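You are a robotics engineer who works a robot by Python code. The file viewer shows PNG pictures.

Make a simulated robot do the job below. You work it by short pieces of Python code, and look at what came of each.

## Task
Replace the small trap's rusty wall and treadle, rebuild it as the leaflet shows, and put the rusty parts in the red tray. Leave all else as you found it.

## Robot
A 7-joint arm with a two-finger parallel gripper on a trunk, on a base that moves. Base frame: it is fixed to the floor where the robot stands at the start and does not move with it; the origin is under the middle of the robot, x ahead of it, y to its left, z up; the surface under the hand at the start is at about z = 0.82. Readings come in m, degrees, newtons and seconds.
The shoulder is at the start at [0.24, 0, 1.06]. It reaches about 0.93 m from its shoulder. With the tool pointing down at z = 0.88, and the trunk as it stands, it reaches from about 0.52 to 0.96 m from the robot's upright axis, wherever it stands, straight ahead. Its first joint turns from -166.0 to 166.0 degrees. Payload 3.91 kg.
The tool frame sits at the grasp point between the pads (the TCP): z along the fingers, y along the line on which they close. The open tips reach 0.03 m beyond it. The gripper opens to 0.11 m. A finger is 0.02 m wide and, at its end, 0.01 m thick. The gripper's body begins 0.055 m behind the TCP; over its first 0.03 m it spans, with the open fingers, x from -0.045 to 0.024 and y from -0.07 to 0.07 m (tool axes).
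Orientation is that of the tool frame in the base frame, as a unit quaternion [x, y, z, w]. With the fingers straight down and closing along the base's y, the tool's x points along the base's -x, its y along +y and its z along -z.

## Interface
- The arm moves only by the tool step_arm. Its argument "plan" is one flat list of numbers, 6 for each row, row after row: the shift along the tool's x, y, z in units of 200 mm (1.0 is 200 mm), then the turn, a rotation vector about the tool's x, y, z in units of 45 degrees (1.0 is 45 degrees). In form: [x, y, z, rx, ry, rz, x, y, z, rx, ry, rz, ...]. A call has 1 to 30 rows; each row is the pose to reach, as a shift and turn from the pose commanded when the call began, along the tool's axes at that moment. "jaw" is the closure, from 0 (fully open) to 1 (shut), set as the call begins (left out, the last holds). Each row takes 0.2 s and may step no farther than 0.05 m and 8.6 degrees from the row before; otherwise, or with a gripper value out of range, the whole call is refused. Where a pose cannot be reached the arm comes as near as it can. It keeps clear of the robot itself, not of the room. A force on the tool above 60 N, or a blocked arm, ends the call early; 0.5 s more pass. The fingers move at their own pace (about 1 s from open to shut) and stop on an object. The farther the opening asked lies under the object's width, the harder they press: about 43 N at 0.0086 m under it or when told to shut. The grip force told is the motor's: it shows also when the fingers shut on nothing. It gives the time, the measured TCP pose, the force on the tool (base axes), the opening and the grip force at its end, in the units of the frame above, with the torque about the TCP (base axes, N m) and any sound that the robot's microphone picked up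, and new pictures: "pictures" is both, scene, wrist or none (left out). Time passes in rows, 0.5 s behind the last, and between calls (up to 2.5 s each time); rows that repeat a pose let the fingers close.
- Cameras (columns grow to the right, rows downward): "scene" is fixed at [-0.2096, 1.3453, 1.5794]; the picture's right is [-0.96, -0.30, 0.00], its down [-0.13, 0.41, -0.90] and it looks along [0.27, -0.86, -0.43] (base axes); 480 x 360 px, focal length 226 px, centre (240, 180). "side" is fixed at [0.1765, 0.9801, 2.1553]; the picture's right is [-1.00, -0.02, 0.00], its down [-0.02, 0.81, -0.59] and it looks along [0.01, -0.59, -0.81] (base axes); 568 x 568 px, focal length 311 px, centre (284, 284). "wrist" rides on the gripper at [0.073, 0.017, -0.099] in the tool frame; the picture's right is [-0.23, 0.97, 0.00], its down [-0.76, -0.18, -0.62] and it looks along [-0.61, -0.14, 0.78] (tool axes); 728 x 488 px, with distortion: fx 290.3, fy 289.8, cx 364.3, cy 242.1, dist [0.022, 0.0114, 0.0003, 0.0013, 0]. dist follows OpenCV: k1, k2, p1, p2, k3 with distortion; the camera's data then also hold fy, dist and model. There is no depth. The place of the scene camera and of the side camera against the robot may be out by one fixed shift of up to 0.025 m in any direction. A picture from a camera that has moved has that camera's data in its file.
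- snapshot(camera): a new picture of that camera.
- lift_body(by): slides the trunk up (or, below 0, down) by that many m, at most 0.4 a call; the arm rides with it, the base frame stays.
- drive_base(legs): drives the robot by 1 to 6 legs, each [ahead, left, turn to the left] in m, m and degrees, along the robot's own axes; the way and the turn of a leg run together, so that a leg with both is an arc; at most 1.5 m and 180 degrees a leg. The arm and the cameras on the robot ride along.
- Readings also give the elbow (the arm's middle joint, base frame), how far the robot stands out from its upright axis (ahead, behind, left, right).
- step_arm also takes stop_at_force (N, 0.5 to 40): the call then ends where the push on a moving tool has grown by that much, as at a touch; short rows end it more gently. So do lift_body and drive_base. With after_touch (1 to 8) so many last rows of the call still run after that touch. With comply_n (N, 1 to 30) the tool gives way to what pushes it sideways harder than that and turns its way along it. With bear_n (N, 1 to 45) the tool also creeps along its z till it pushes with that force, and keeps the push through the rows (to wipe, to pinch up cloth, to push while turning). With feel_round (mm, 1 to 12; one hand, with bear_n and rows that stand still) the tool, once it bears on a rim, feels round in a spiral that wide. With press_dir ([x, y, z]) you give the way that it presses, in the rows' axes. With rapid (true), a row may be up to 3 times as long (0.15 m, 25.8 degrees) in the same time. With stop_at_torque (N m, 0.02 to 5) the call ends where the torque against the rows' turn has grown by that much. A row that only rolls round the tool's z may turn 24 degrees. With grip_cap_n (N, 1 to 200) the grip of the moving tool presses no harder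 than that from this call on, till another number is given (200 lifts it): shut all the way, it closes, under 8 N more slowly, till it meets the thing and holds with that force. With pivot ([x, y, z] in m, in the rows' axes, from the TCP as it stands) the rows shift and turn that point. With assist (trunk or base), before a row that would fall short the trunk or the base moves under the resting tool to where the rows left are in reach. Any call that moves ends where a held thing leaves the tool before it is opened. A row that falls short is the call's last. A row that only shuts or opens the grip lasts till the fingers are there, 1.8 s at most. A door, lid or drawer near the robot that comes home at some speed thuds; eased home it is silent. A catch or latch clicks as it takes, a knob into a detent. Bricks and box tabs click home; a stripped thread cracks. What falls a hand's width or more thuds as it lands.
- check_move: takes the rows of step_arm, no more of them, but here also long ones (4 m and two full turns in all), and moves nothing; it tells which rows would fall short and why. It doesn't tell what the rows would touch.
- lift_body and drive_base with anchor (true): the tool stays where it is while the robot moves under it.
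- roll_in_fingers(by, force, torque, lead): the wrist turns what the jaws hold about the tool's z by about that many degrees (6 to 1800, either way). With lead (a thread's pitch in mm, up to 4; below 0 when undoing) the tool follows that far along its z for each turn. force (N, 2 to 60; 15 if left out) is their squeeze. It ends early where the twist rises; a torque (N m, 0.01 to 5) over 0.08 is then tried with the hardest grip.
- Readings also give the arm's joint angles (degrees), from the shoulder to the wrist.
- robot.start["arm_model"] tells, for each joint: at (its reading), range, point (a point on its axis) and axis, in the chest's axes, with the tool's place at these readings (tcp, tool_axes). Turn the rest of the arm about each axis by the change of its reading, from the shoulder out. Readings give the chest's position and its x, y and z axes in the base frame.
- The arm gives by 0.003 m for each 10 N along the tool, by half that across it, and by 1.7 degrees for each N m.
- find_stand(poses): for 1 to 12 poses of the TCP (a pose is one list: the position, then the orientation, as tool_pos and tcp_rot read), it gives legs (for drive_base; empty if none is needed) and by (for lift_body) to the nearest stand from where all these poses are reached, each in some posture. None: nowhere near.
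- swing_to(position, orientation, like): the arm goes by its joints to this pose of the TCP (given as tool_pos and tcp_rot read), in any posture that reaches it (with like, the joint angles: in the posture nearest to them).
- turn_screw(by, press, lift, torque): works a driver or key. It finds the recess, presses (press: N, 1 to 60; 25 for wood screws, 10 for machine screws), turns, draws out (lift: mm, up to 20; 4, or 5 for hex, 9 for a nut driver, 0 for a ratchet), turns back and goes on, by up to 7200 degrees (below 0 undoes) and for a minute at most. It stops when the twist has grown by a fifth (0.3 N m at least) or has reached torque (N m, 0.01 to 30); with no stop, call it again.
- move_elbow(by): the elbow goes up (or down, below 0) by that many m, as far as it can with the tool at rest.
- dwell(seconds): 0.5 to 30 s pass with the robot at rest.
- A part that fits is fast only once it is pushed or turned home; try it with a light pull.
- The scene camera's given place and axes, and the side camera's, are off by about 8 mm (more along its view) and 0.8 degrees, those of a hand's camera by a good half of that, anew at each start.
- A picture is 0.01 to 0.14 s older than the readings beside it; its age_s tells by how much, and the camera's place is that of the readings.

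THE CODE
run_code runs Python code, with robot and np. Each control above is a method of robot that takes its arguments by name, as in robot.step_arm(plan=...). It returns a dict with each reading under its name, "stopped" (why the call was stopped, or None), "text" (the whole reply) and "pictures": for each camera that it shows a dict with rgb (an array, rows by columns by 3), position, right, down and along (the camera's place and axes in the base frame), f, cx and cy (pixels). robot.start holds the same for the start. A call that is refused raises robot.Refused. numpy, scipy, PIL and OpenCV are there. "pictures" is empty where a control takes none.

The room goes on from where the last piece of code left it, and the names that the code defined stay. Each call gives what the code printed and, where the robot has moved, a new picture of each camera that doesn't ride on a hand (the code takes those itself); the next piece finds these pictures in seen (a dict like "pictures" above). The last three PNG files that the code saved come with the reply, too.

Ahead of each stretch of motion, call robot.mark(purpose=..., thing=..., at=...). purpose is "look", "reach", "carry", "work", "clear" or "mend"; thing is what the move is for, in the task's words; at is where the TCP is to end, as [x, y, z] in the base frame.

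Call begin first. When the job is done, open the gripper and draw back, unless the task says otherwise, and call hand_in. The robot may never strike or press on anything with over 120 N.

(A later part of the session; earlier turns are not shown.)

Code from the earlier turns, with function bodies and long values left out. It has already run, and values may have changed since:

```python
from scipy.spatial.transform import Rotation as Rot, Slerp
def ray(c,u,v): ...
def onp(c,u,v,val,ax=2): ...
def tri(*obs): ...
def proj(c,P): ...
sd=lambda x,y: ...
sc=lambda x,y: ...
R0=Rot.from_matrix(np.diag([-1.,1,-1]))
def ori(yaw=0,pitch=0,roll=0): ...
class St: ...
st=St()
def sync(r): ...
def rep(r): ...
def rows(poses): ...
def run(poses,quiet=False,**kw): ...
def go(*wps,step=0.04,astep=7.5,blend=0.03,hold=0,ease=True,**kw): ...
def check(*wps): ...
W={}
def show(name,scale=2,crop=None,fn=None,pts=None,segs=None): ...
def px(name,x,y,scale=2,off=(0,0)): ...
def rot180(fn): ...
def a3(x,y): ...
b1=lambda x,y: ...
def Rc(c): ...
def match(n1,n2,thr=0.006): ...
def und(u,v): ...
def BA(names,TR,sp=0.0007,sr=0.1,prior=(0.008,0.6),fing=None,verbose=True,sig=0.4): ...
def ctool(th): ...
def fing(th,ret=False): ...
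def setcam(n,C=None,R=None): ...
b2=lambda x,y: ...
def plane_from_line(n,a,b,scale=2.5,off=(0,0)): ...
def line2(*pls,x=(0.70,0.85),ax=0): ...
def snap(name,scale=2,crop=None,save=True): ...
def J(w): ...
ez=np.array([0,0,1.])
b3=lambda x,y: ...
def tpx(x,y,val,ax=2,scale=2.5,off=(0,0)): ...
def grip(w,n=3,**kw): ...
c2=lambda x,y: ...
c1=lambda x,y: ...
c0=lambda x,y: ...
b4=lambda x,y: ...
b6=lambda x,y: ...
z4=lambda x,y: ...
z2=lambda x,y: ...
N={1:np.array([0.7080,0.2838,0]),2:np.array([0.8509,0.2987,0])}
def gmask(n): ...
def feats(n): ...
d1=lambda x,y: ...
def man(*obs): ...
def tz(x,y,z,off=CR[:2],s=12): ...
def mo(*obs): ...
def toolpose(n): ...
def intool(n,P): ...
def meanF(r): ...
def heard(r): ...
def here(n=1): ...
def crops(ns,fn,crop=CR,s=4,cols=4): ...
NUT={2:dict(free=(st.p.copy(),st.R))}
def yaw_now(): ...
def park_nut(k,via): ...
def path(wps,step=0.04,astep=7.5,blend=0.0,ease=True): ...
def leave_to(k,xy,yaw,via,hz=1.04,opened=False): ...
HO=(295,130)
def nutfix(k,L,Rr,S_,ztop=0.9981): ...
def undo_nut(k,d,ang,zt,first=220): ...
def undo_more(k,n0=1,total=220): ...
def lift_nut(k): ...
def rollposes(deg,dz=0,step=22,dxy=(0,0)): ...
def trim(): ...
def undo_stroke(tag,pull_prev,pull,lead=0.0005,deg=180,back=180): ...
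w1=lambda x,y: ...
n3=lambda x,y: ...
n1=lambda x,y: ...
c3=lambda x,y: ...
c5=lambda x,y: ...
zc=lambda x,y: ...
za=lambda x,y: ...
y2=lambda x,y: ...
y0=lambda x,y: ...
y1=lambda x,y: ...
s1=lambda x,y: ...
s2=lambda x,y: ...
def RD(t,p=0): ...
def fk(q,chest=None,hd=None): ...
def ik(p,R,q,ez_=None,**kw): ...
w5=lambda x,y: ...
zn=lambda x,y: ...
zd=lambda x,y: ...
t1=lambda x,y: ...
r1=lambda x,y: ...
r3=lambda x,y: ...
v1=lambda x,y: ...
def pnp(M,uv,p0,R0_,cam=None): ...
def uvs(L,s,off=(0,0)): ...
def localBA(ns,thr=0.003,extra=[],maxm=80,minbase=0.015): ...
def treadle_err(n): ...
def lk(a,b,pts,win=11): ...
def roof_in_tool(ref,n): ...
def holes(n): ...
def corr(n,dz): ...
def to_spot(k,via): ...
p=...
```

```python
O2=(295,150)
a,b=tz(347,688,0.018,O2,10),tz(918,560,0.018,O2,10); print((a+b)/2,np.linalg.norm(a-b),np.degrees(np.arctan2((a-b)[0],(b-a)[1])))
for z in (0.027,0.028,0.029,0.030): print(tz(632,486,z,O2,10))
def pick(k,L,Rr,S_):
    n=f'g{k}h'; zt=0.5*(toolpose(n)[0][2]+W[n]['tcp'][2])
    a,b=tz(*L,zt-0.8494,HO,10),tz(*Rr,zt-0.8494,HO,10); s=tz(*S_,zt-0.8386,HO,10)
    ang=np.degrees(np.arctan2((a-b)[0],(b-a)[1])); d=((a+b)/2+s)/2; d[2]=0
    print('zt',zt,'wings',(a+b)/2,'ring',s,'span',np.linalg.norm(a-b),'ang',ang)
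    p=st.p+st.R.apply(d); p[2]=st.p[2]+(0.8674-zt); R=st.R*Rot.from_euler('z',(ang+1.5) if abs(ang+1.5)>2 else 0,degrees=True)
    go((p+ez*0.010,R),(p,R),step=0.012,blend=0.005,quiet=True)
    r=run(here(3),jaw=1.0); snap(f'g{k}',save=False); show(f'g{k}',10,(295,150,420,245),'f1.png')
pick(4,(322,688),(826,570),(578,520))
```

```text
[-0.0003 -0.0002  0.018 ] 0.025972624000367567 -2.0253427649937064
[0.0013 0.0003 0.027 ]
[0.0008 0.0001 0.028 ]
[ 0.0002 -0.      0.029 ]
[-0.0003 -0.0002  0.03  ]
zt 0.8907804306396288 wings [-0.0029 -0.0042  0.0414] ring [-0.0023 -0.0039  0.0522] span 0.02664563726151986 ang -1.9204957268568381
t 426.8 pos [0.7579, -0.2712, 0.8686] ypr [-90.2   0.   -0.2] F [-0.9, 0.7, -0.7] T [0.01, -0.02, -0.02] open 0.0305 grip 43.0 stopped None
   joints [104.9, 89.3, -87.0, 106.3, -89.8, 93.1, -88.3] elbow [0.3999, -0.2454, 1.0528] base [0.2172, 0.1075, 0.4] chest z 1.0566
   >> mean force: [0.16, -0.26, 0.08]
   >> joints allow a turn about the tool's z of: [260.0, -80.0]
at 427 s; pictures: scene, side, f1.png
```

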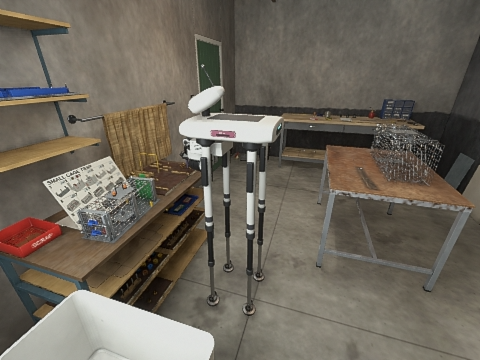

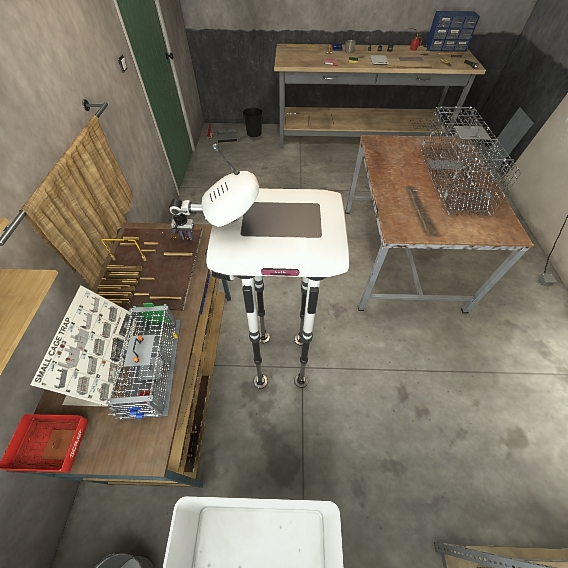

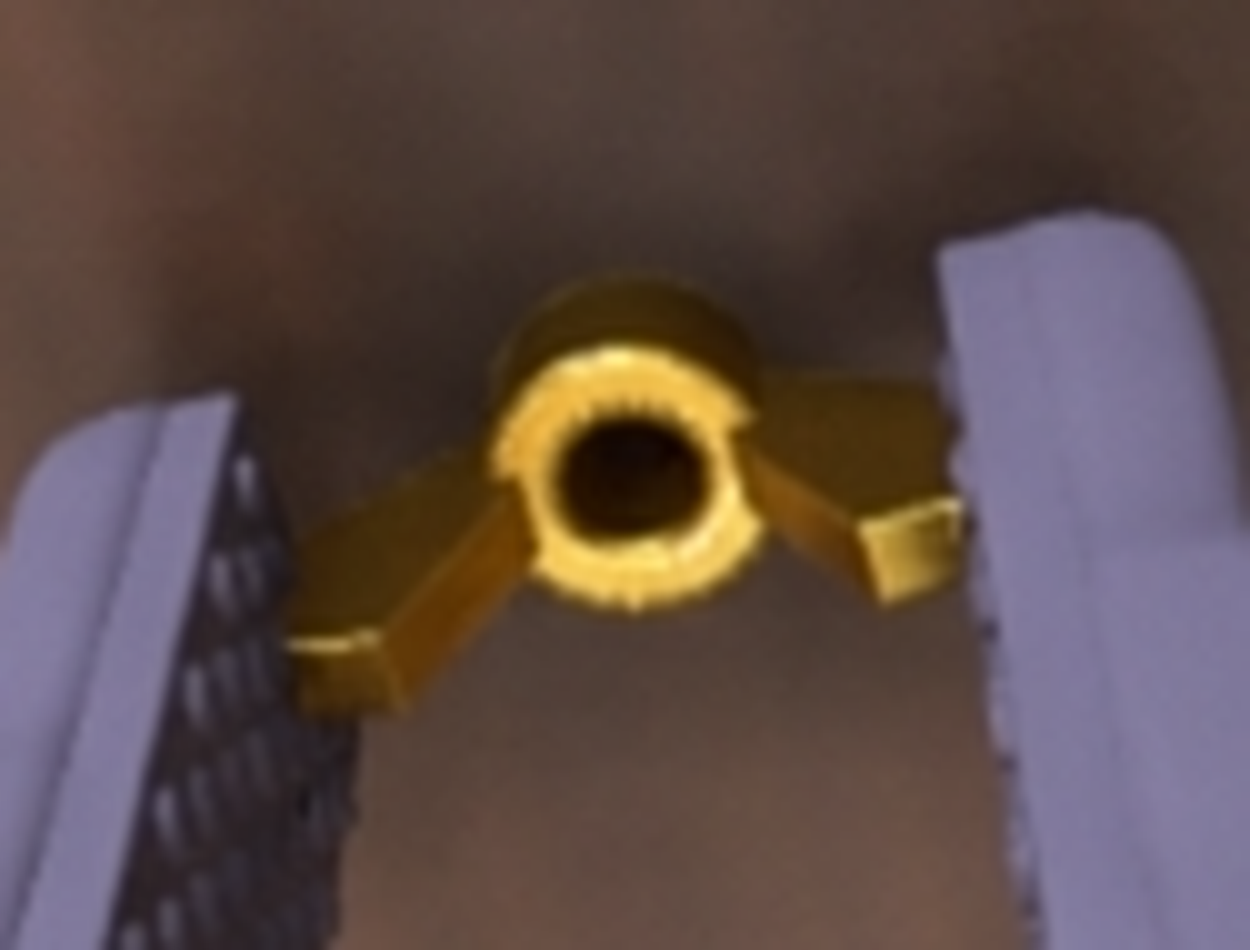

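```python
def to_stud(k,via,yaw=46,dxy=(0,0)):
    t=np.array([N[k][0]+dxy[0],N[k][1]+dxy[1],0.])
    robot.mark(purpose='carry',thing='wing nut',at=[float(t[0]),float(t[1]),1.021])
    p=st.p.copy()
    r=go((p+ez*0.06,None),*via,(t+ez*1.075,ori(yaw)),(t+ez*1.036,ori(yaw)),blend=0.04,step=0.045,astep=8,hold=1)
    snap(f's{k}h',save=False)
    crops([f'n{k}up',f's{k}h'],'f1.png',crop=(315,145,400,230),s=9,cols=2); return r
to_stud(4,[([0.73,0.10,1.085],ori(-30)),([0.68,0.50,1.09],ori(30))]);
show('s4h',2)
```

```text
t 432.2 pos [0.6712, 0.6728, 1.0358] ypr [46.2  0.1  0.2] F [0.7, -0.1, -0.2] T [-0.01, -0.02, 0.02] open 0.0305 grip 42.8 stopped None
   joints [-31.7, 108.7, -86.7, 70.7, -73.2, 98.8, -121.7] elbow [0.723, 0.3186, 1.1737] base [0.2172, 0.1075, 0.4] chest z 1.0565
   >> joints allow a turn about the tool's z of: [300.0, -50.0]
at 432 s; pictures: scene, side, f1.png, s4h.png
```

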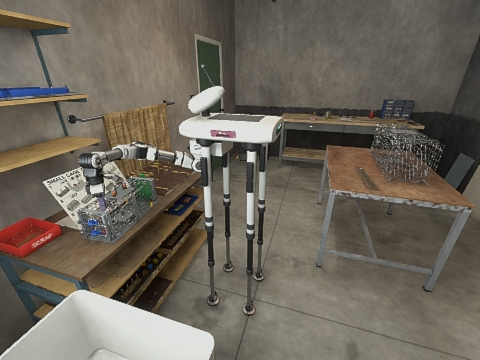

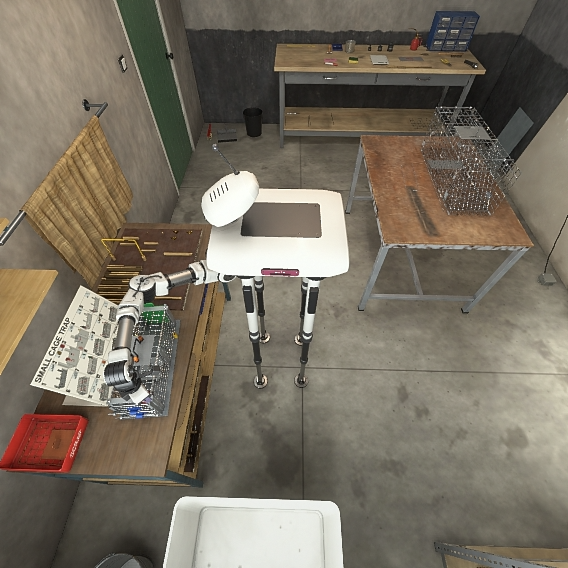

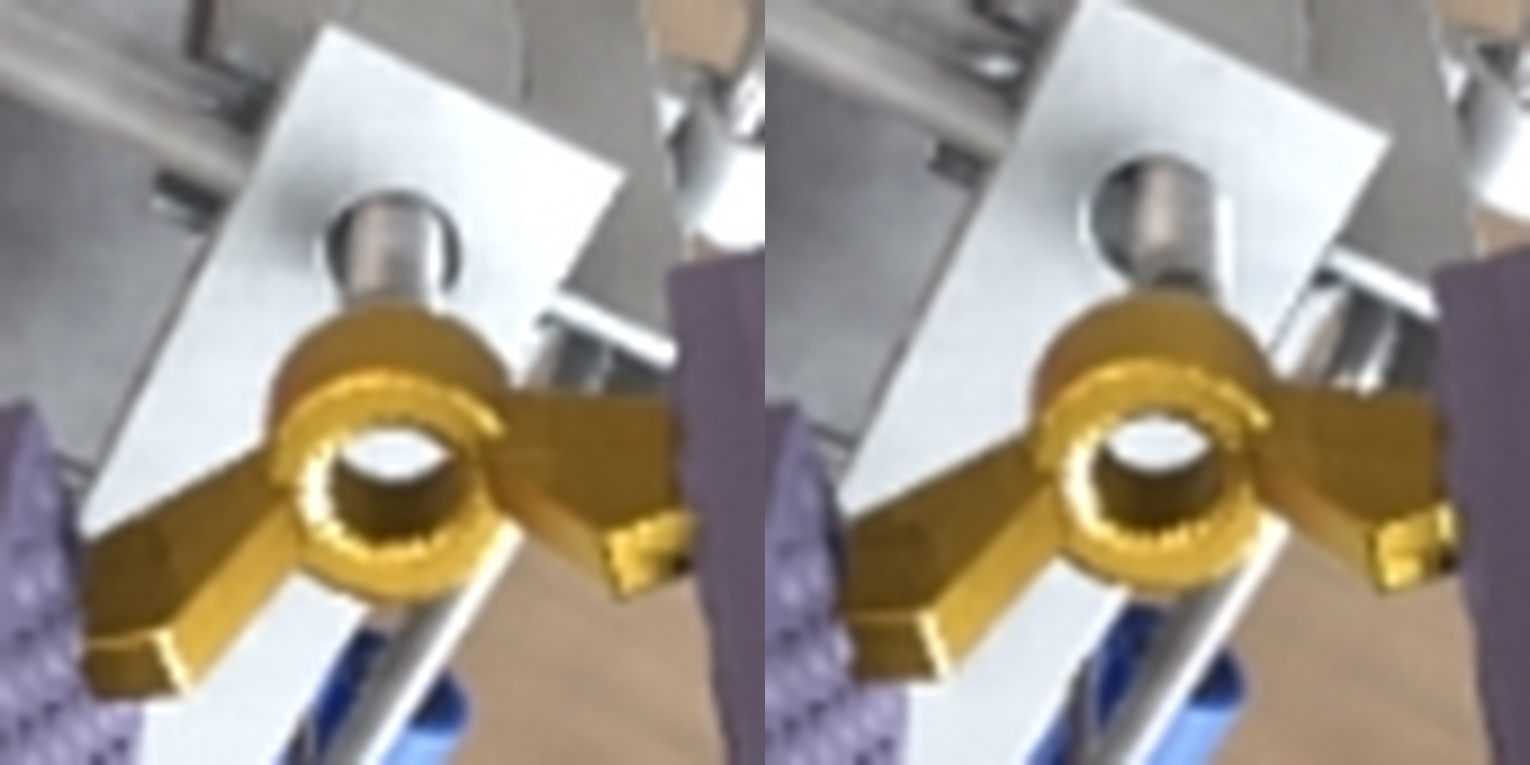

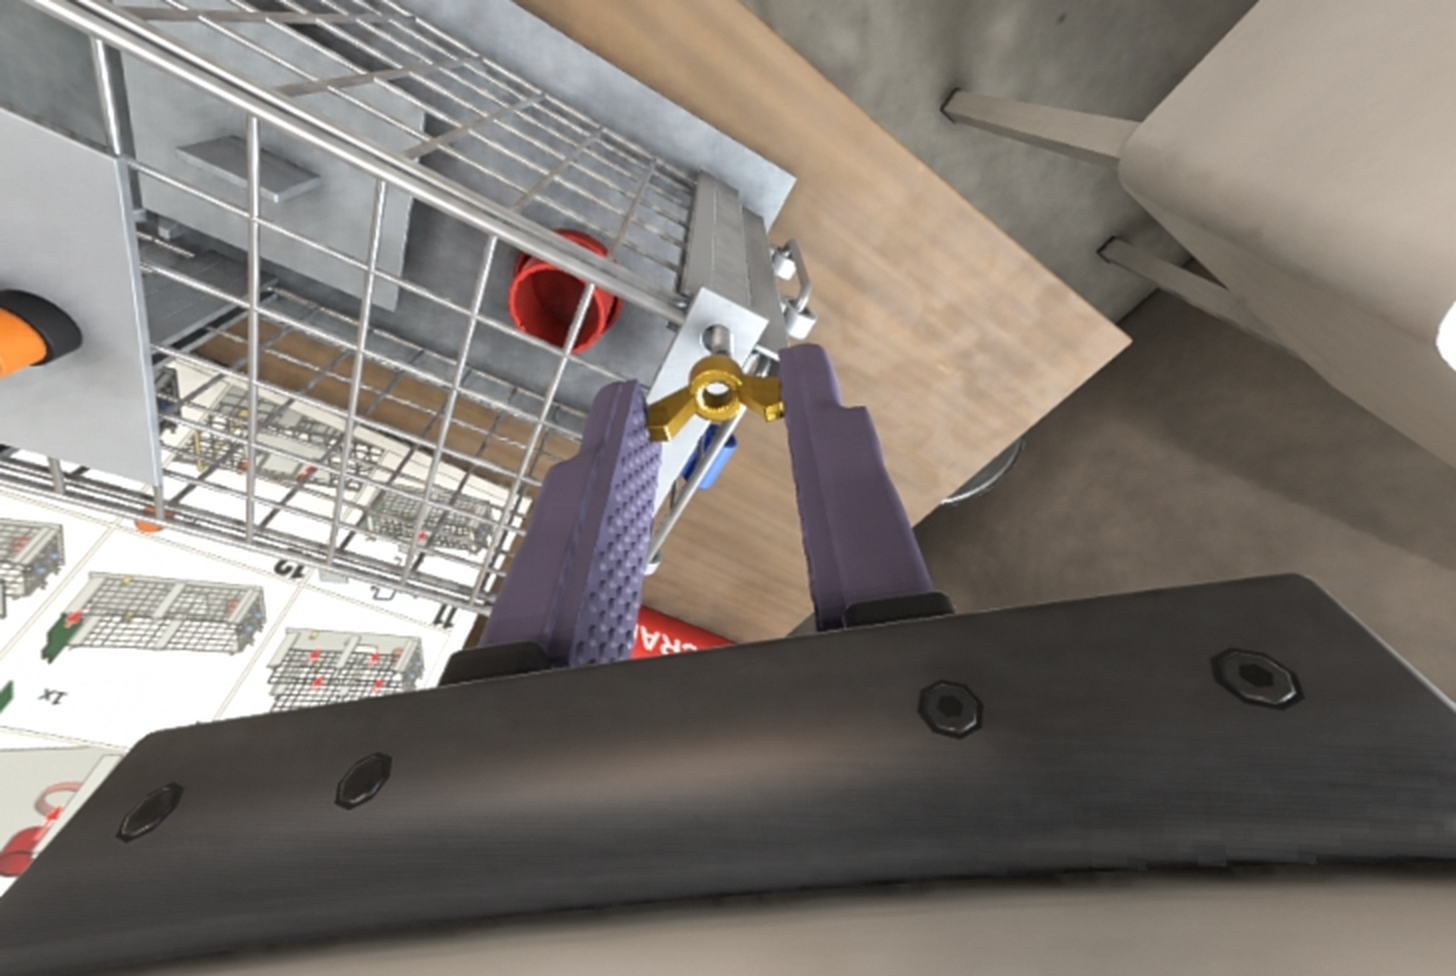

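```python
def studfix(k,refs):
    localBA(refs+[f'n{k}up',f's{k}h'],minbase=0.008)
    P={}
    for n in [f'n{k}up',f's{k}h']:
        p,R=toolpose(n); P[n]=p+R.apply([0,0,0.036]); print(n,np.round(p,4),np.round((R*R0.inv()).as_euler('ZYX',degrees=True),2),np.round(W[n]['tcp'],4),'nut base',np.round(P[n],4),'N in tool',np.round(R.inv().apply(np.array([*N[k][:2],0.9894])-p),4))
    d=P[f'n{k}up']-P[f's{k}h']; print('move base',d,'tool',st.R.inv().apply(d)); return d
d=studfix(4,['u4_7','u4_6'])
o=(315,145)
print(tz(395,245,0.056,o,9),tz(415,208,0.056,o,9),tz(415,208,0.057,o,9))
crops(['u4_7','n4up','s4h'],'f1.png',crop=(335,150,385,215),s=10,cols=3)
```

```text
u4_7 80; u4_6 80; 
median 0.11942352629293274
u4_7 [0.2 0.4 0.7] [ 0.05  0.14 -0.08] | u4_6 [ 0.1  0.1 -0.2] [0.07 0.18 0.08] | n4up [-0.2 -0.   0.2] [-0.01 -0.1  -0.03] | s4h [-0.1 -0.5 -0.7] [-0.11 -0.22  0.02] | 
n4up [0.6666 0.6712 1.0353] [46.    0.06  0.05] [0.6674 0.6724 1.0352] nut base [0.6666 0.6712 0.9993] N in tool [-0.001  -0.001   0.0459]
s4h [0.6686 0.6717 1.0341] [46.09 -0.17 -0.08] [0.6712 0.6728 1.0358] nut base [0.6687 0.6717 0.9981] N in tool [0.0009 0.0001 0.0447]
move base [-0.0021 -0.0006  0.0012] tool [ 0.0019  0.0011 -0.0012]
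[0.0007 0.0001 0.056 ] [0.0028 0.0018 0.056 ] [0.0023 0.0017 0.057 ]
at 432 s; pictures: f1.png
```

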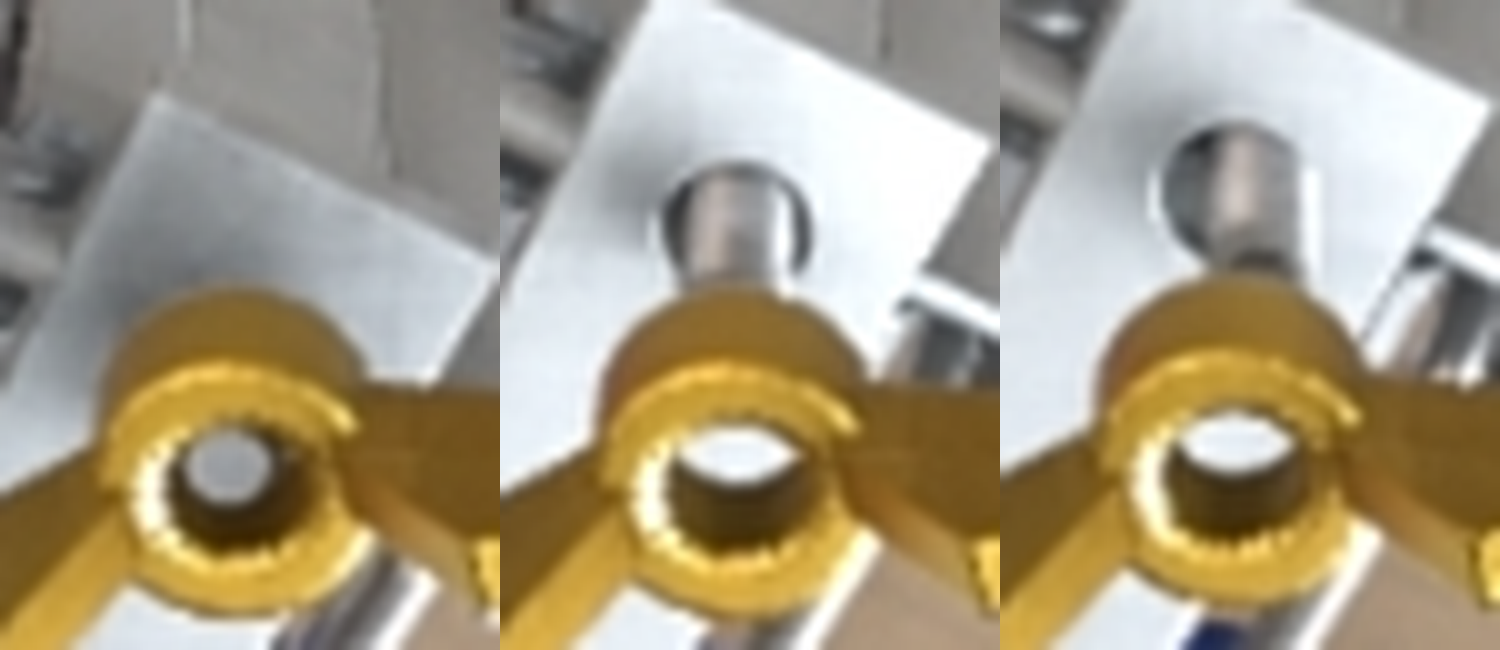

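```python
def set_on(k,dt):
    p=st.p+st.R.apply([dt[0],dt[1],0])
    r=go((p-ez*0.005,None),(p-ez*0.020,None),step=0.003,blend=0.001,ease=False,stop_at_force=3)
    snap(f's{k}on',save=False); return r
set_on(4,(0.0018,0.0014))
crops(['u4_7','s4on'],'f1.png',crop=(315,145,400,230),s=9,cols=2)
print(W['u4_7']['tcp'],W['u4_7']['cmd'][0])
```

```text
END OFF by 0.0061
t 434.1 pos [0.6677, 0.6719, 1.0217] ypr [46.1  0.2  0.1] F [-0.2, 0.0, 0.7] T [-0.03, -0.01, 0.0] open 0.0305 grip 43.7 stopped stopped in row 7: the force on the tool changed by as much as was asked; the commanded pose now lies on the row's line, as far along as the tool got
   joints [-31.3, 107.8, -87.2, 72.4, -73.8, 97.7, -120.6] elbow [0.7299, 0.3207, 1.1686] base [0.2172, 0.1075, 0.4] chest z 1.0565
   >> joints allow a turn about the tool's z of: [300.0, -50.0]
   >> stopped in row 7: the force on the tool changed by as much as was asked; the commanded pose now lies on the row's line, as far along as the tool got
[0.6665 0.6712 1.0247] [0.6669 0.6713 1.0222]
at 434 s; pictures: scene, side, f1.png
```

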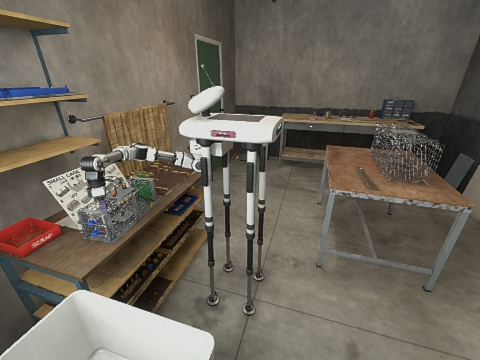

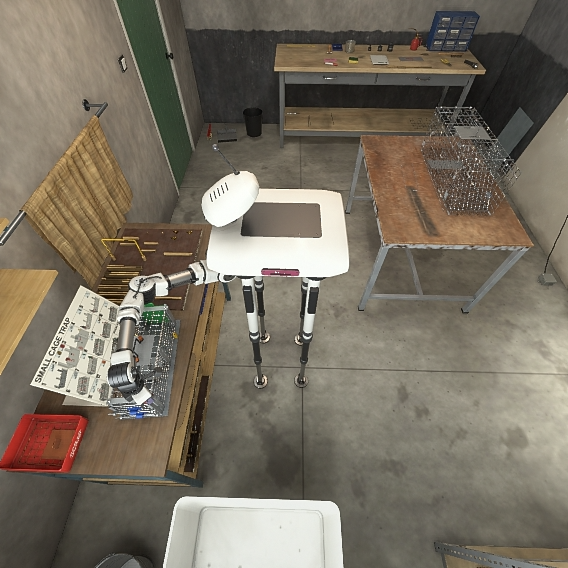

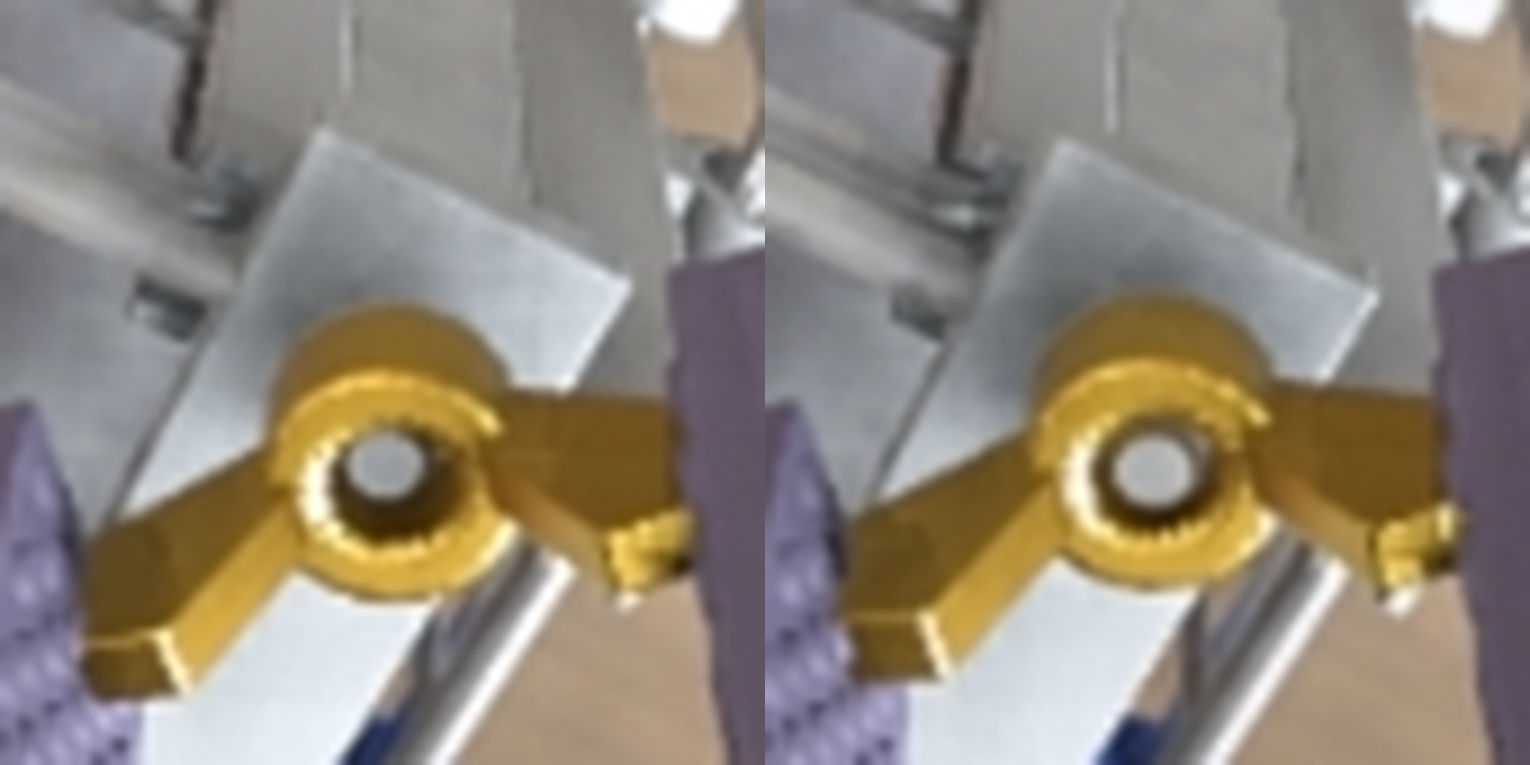

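```python
def first_stroke(k,deg=220):
    robot.mark(purpose='work',thing='wing nut',at=[float(st.p[0]),float(st.p[1]),1.0166])
    ps=rollposes(-deg,-0.001*deg/360,step=20)
    ps=[(p-ez*0.0008,R) for p,R in ps]
    r=run(ps,quiet=True,stop_at_torque=0.5); snap(f't{k}_0',save=False)
    print('first t',r['t'],r['tool_pos'],'F',r['ft_force'],'T',r['ft_torque'],r['opening'],r['stopped'],heard(r)); return r
def do_stroke(tag,deg=180,torque=0.5,dz0=0):
    run(here()+rollposes(180,dz0,step=23,dxy=trim()),quiet=True,jaw=J(0.043))
    ps=rollposes(-deg,-0.001*deg/360,step=23)
    r=run(here()+ps,quiet=True,jaw=1.0,**({'stop_at_torque':torque} if torque else {}))
    snap(tag,save=False)
    print(tag,'t',r['t'],'z',round(st.p[2],4),r['tool_pos'],'yaw',round((Rot.from_quat(r['tcp_rot'])*R0.inv()).as_euler('ZYX',degrees=True)[0],1),'F',r['ft_force'],'Tz',r['ft_torque'][2],'open',r['opening'],r['stopped'],heard(r))
    return r
r=first_stroke(4)
crops(['s4on','t4_0'],'f1.png',crop=(315,145,400,230),s=9,cols=2)
```

```text
first t 437.0 [0.6682, 0.6717, 1.0208] F [0.5, -0.4, 0.4] T [0.02, 0.0, -0.01] 0.0305 None []
at 437 s; pictures: scene, side, f1.png
```

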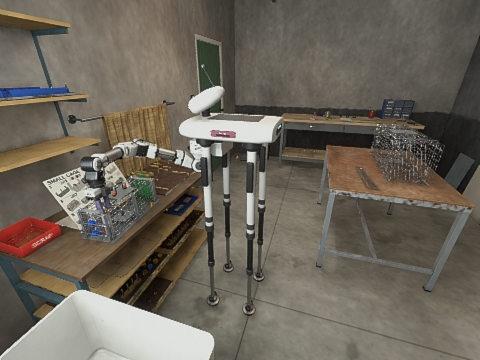

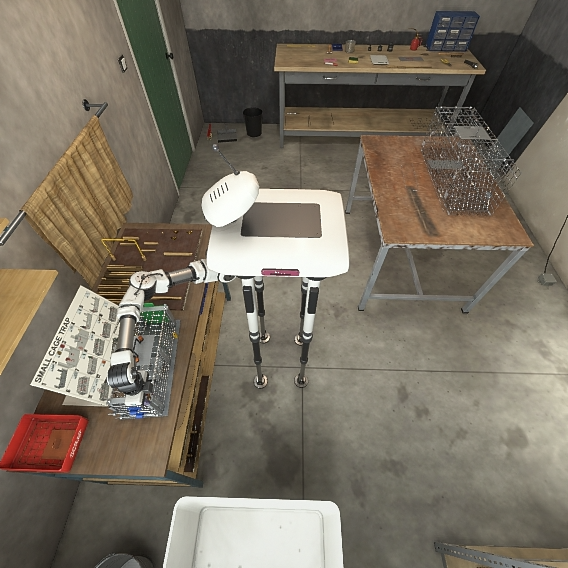

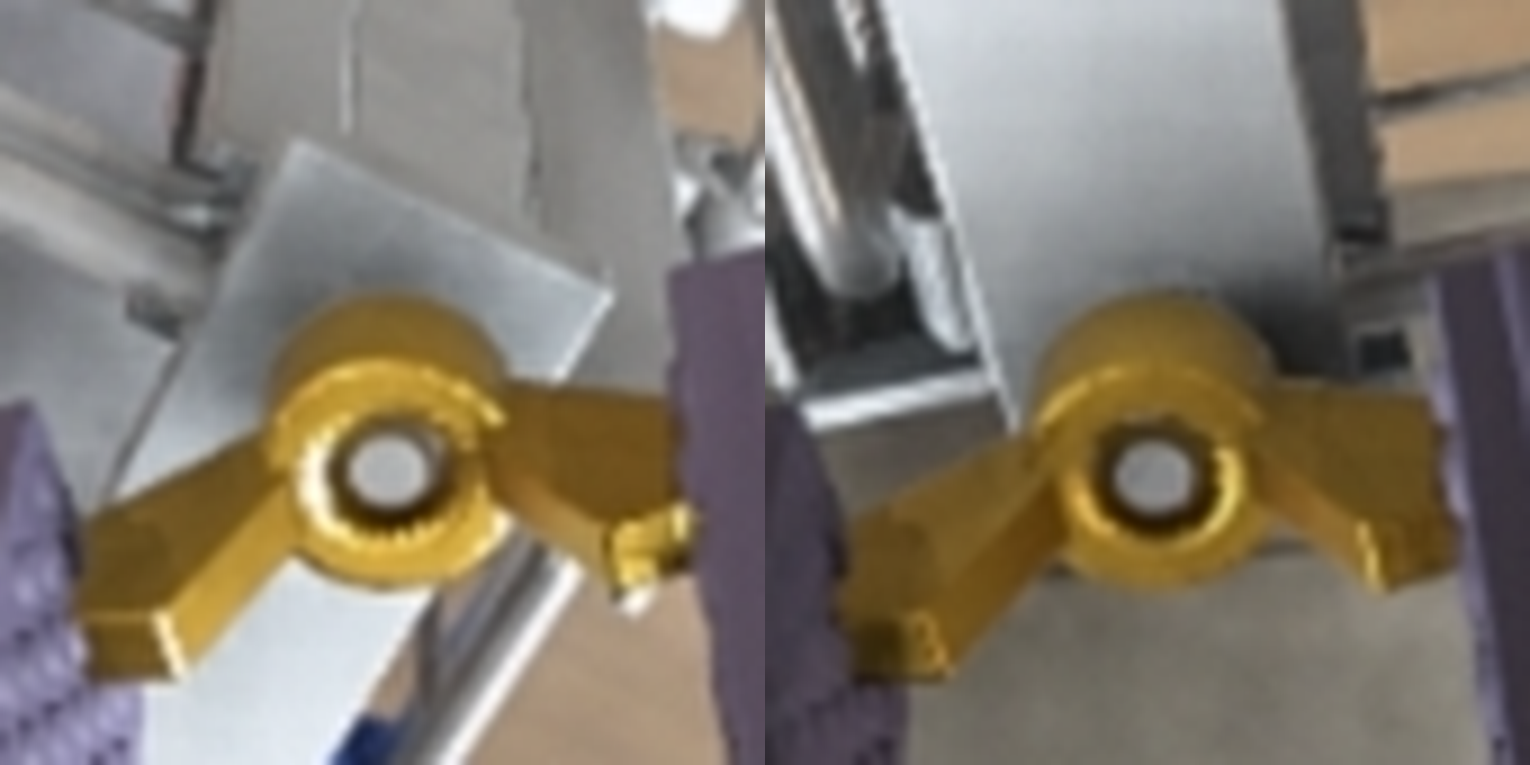

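```python
for i in (1,2,3):
    r=do_stroke(f't4_{i}')
    if r['stopped'] or abs(r['opening']-0.0305)>0.002 or np.linalg.norm(r['ft_force'])>8: break
crops(['t4_0']+[f't4_{j}' for j in range(1,i+1)],'f1.png',crop=(335,170,380,220),s=8,cols=4)
```

```text
t4_1 t 442.5 z 1.0198 [0.6685, 0.6707, 1.0198] yaw -174.0 F [4.1, 1.4, 1.4] Tz 0.01 open 0.0307 None []
t4_2 t 448.7 z 1.0193 [0.6686, 0.6714, 1.0179] yaw -174.2 F [3.4, 1.9, -0.1] Tz 0.04 open 0.0307 None []
t4_3 t 454.4 z 1.0188 [0.6677, 0.6708, 1.0183] yaw -174.2 F [2.0, -3.3, 0.5] Tz 0.02 open 0.0307 None []
at 454 s; pictures: scene, side, f1.png
```

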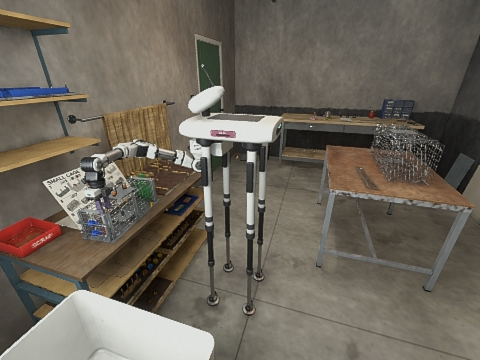

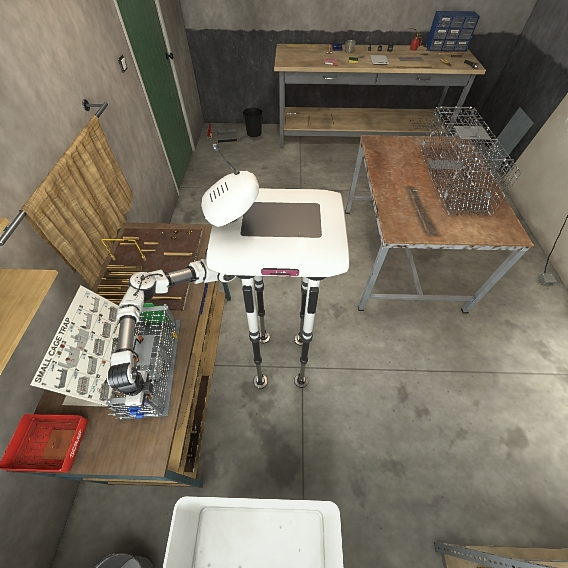

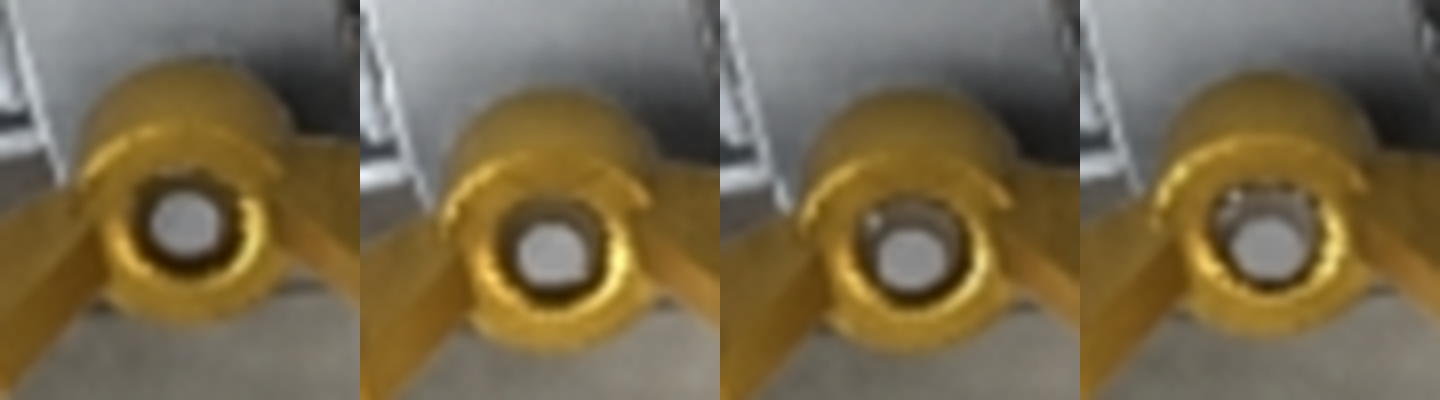

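```python
for i in (4,5,6):
    r=do_stroke(f't4_{i}',torque=0.25)
    if r['stopped'] or abs(r['opening']-0.0305)>0.002 or np.linalg.norm(r['ft_force'])>8: break
crops([f't4_{j}' for j in range(4,i+1)]+['u4_g'],'f1.png',crop=(335,170,380,220),s=8,cols=4)
```

```text
t4_4 t 459.8 z 1.0183 [0.6663, 0.6712, 1.018] yaw -173.7 F [0.6, -0.4, -0.5] Tz 0.02 open 0.0307 None []
t4_5 t 465.8 z 1.0178 [0.666, 0.6712, 1.0181] yaw -174.3 F [-0.1, -4.0, -0.4] Tz 0.02 open 0.0307 None []
t4_6 t 471.8 z 1.0173 [0.6666, 0.6715, 1.0171] yaw -174.4 F [2.4, 2.4, 0.7] Tz 0.04 open 0.0307 None []
at 472 s; pictures: scene, side, f1.png
```

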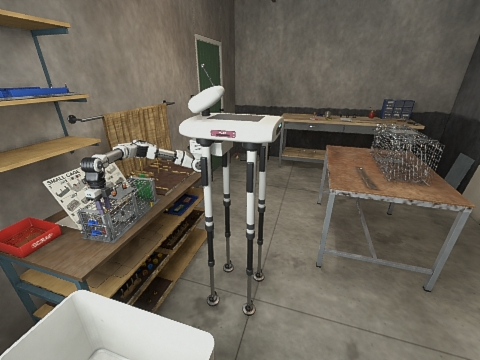

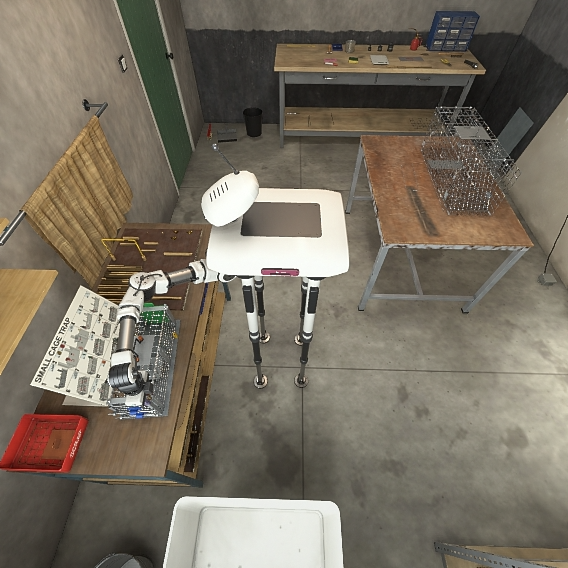

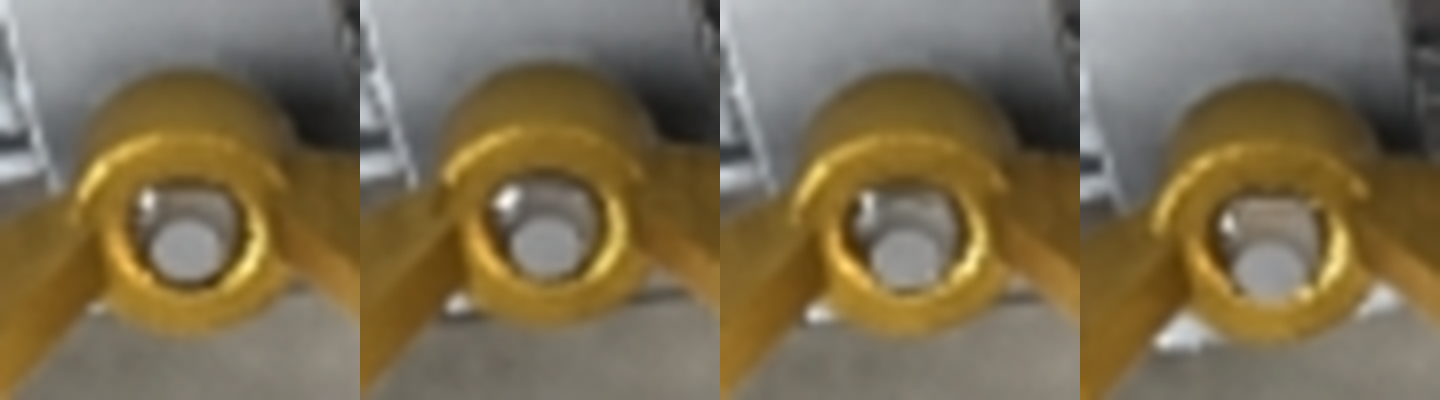

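```python
def last_stroke(tag,fast=100,slow=140,torque=0.35,sstep=6):
    run(here()+rollposes(180,0,step=23,dxy=trim()),quiet=True,jaw=J(0.043))
    nf=int(np.ceil(fast/21)); ang=np.r_[np.linspace(0,fast,nf+1)[1:],fast+np.arange(1,int(slow/sstep)+1)*sstep] if fast else np.arange(1,int(slow/sstep)+1)*sstep
    ps=[(st.p-ez*0.001*a/360,st.R*Rot.from_euler('z',a,degrees=True)) for a in ang]
    r=run((here()+ps)[:30],quiet=True,jaw=1.0,stop_at_torque=torque)
    snap(tag,save=False)
    print(tag,'t',r['t'],'z',round(st.p[2],4),r['tool_pos'],'yaw',round((Rot.from_quat(r['tcp_rot'])*R0.inv()).as_euler('ZYX',degrees=True)[0],1),'F',r['ft_force'],'T',r['ft_torque'],'open',r['opening'],r['stopped'],heard(r),r['joint angles'][-1])
    return r
r=last_stroke('t4_7')
crops(['t4_7','u4_g'],'f1.png',crop=(315,145,400,230),s=9,cols=2)
```

```text
END OFF by 0.0029
t4_7 t 479.9 z 1.0157 [0.6658, 0.6724, 1.0157] yaw -162.4 F [-0.1, -0.2, -0.8] T [0.2, 0.13, -0.21] open 0.0308 stopped in row 18: the torque grew by the amount asked; the commanded pose is now the measured one [] 87.0
at 480 s; pictures: scene, side, f1.png
```

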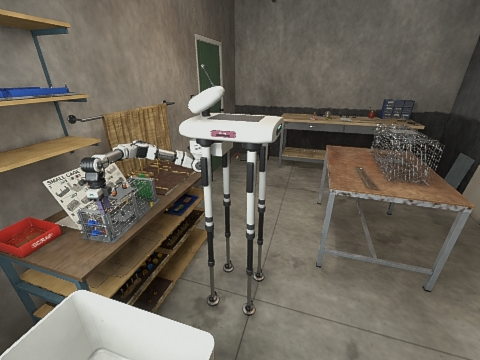

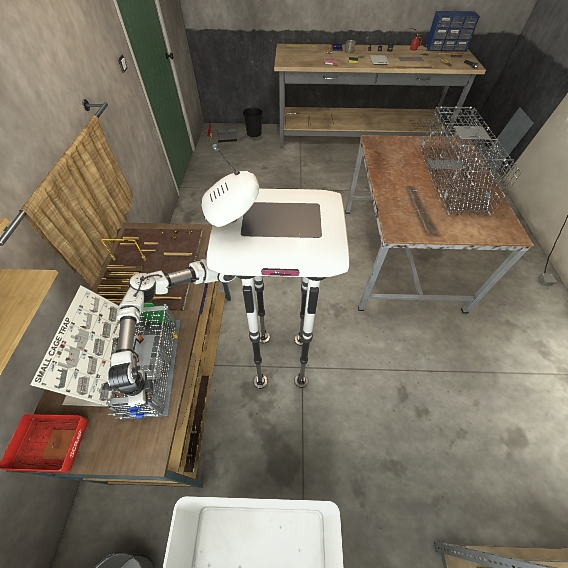

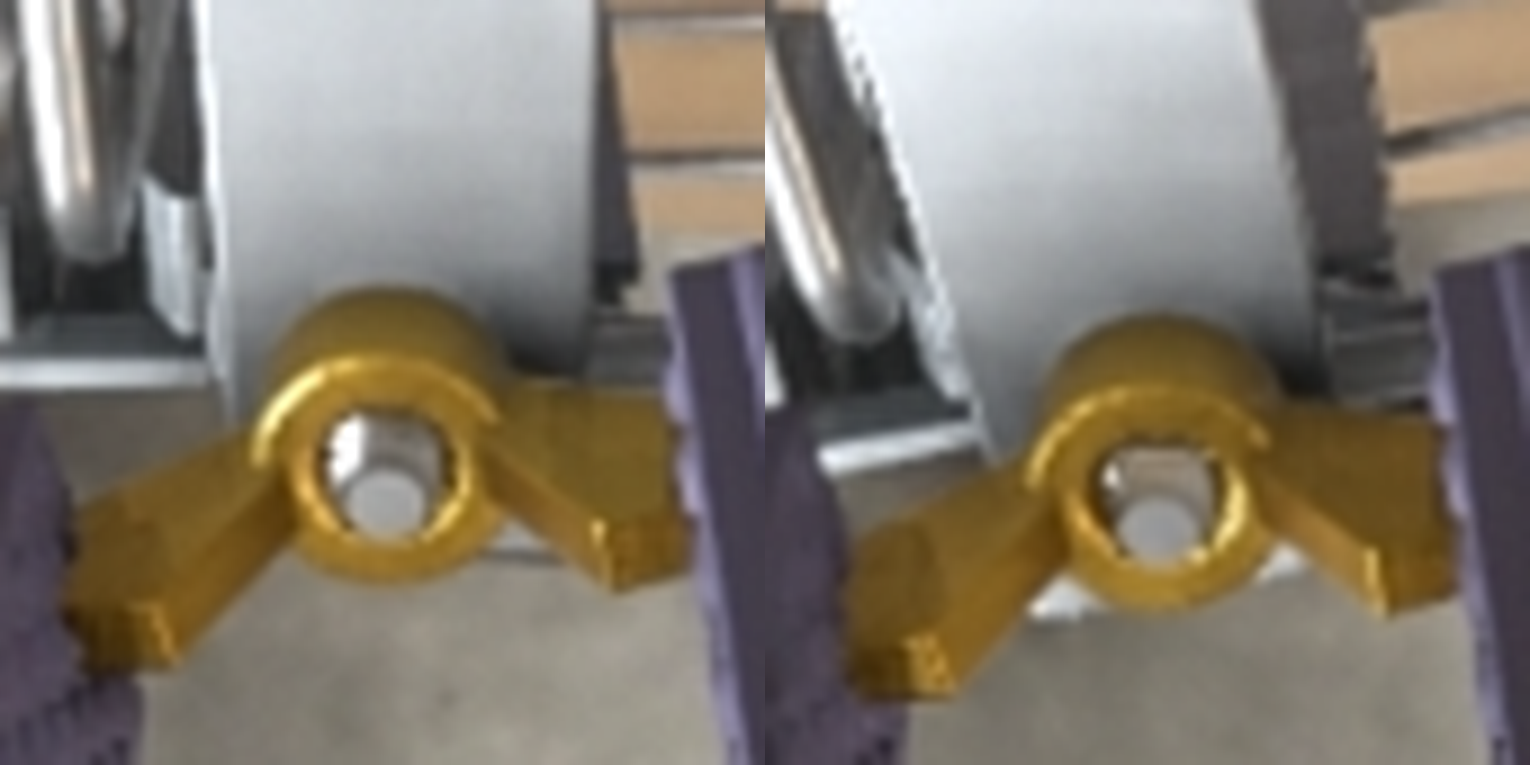

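```python
def snug(torque,mx=24,s=1.2):
    ps=[(st.p.copy(),st.R*Rot.from_euler('z',a,degrees=True)) for a in np.arange(1,int(mx/s)+1)*s]
    r=run(ps,quiet=True,stop_at_torque=torque)
    print('snug t',r['t'],r['tool_pos'],'yaw',round((Rot.from_quat(r['tcp_rot'])*R0.inv()).as_euler('ZYX',degrees=True)[0],1),'F',r['ft_force'],'T',r['ft_torque'],'open',r['opening'],r['stopped'],heard(r),r['joint angles'][-1]); return r
r=snug(0.65); print(r['text'])
snap('t4_8',save=False)
crops(['t4_7','t4_8'],'f1.png',crop=(315,145,400,230),s=9,cols=2)
```

```text
snug t 484.6 [0.6661, 0.6725, 1.0156] yaw 174.6 F [-1.5, 3.5, -1.0] T [0.04, 0.03, 0.4] open 0.0307 None [] 109.4
t: 484.6
tool_pos: [0.6661, 0.6725, 1.0156]
tcp_rot: [0.999, -0.047, -0.002, -0.002]
ft_force: [-1.5, 3.5, -1.0]
ft_torque: [0.04, 0.03, 0.4]
opening: 0.0307
finger_force: 42.5
joint angles: [-31.1, 112.0, -93.5, 72.9, -67.8, 92.9, 109.4]
elbow: [0.7251, 0.3155, 1.1876]
joints allow a turn about the tool's z of: [60.0, -280.0]
trunk travel left (down, up): [-0.571, 0.112]
robot x, y, heading: [0.2172, 0.1076, 0.4]
stands out: [0.582, 0.34, 0.618, 0.34]
chest position: [0.3552, 0.1106, 1.0547]
chest axes: [[1.0, 0.0028, 0.0], [-0.0028, 1.0, -0.0002], [0.0, 0.0002, 1.0]]
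at 485 s; pictures: scene, side, f1.png
```

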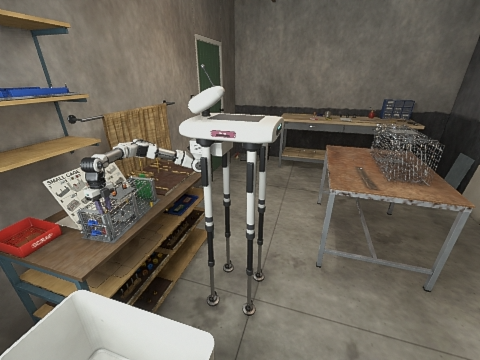

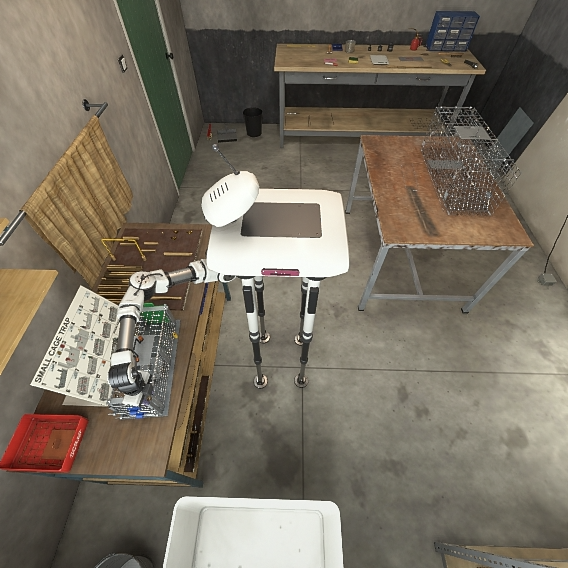

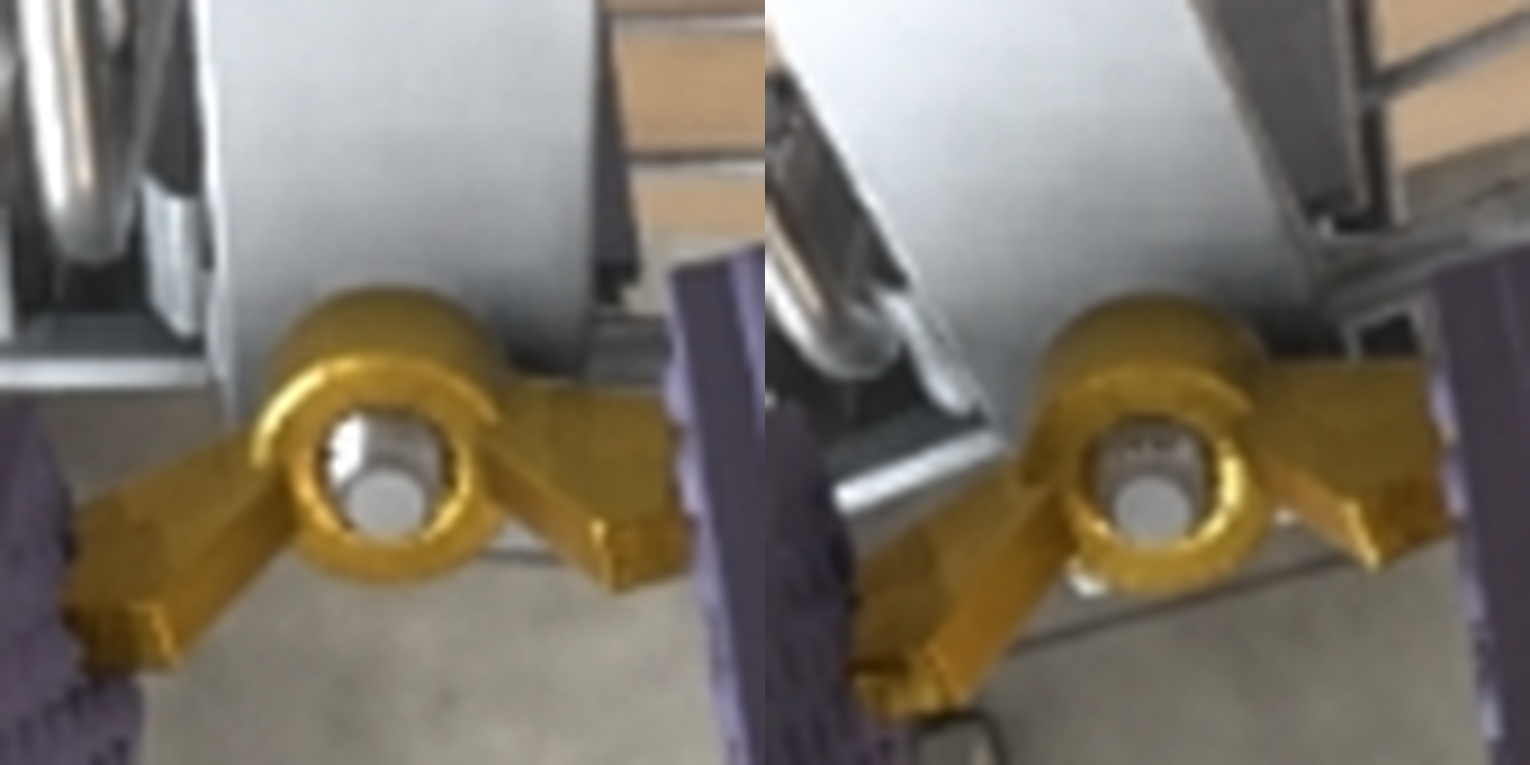

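```python
o=(315,145)
for n,L,Rr in [('t4_7',(125,635),(640,553)),('t4_8',(140,688),(637,530)),('u4_g',(130,665),(643,577))]:
    a,b=tz(*L,0.018,o,9),tz(*Rr,0.018,o,9); ang=np.degrees(np.arctan2((a-b)[0],(b-a)[1]))
    yw=(Rot.from_quat(W[n]['q'])*R0.inv()).as_euler('ZYX',degrees=True)[0]
    print(n,'ang in tool',round(ang,1),'tool yaw',round(yw,1),'nut yaw',round(yw-ang,1),np.linalg.norm(a-b))
show('t4_8',2); show('u4_g',2)
```

```text
t4_7 ang in tool 2.2 tool yaw -162.4 nut yaw -164.6 0.025490706725372403
t4_8 ang in tool -7.8 tool yaw 174.6 nut yaw 182.4 0.02599323079920897
u4_g ang in tool 1.3 tool yaw -174.0 nut yaw -175.3 0.025666548721338656
at 485 s; pictures: t4_8.png, u4_g.png
```

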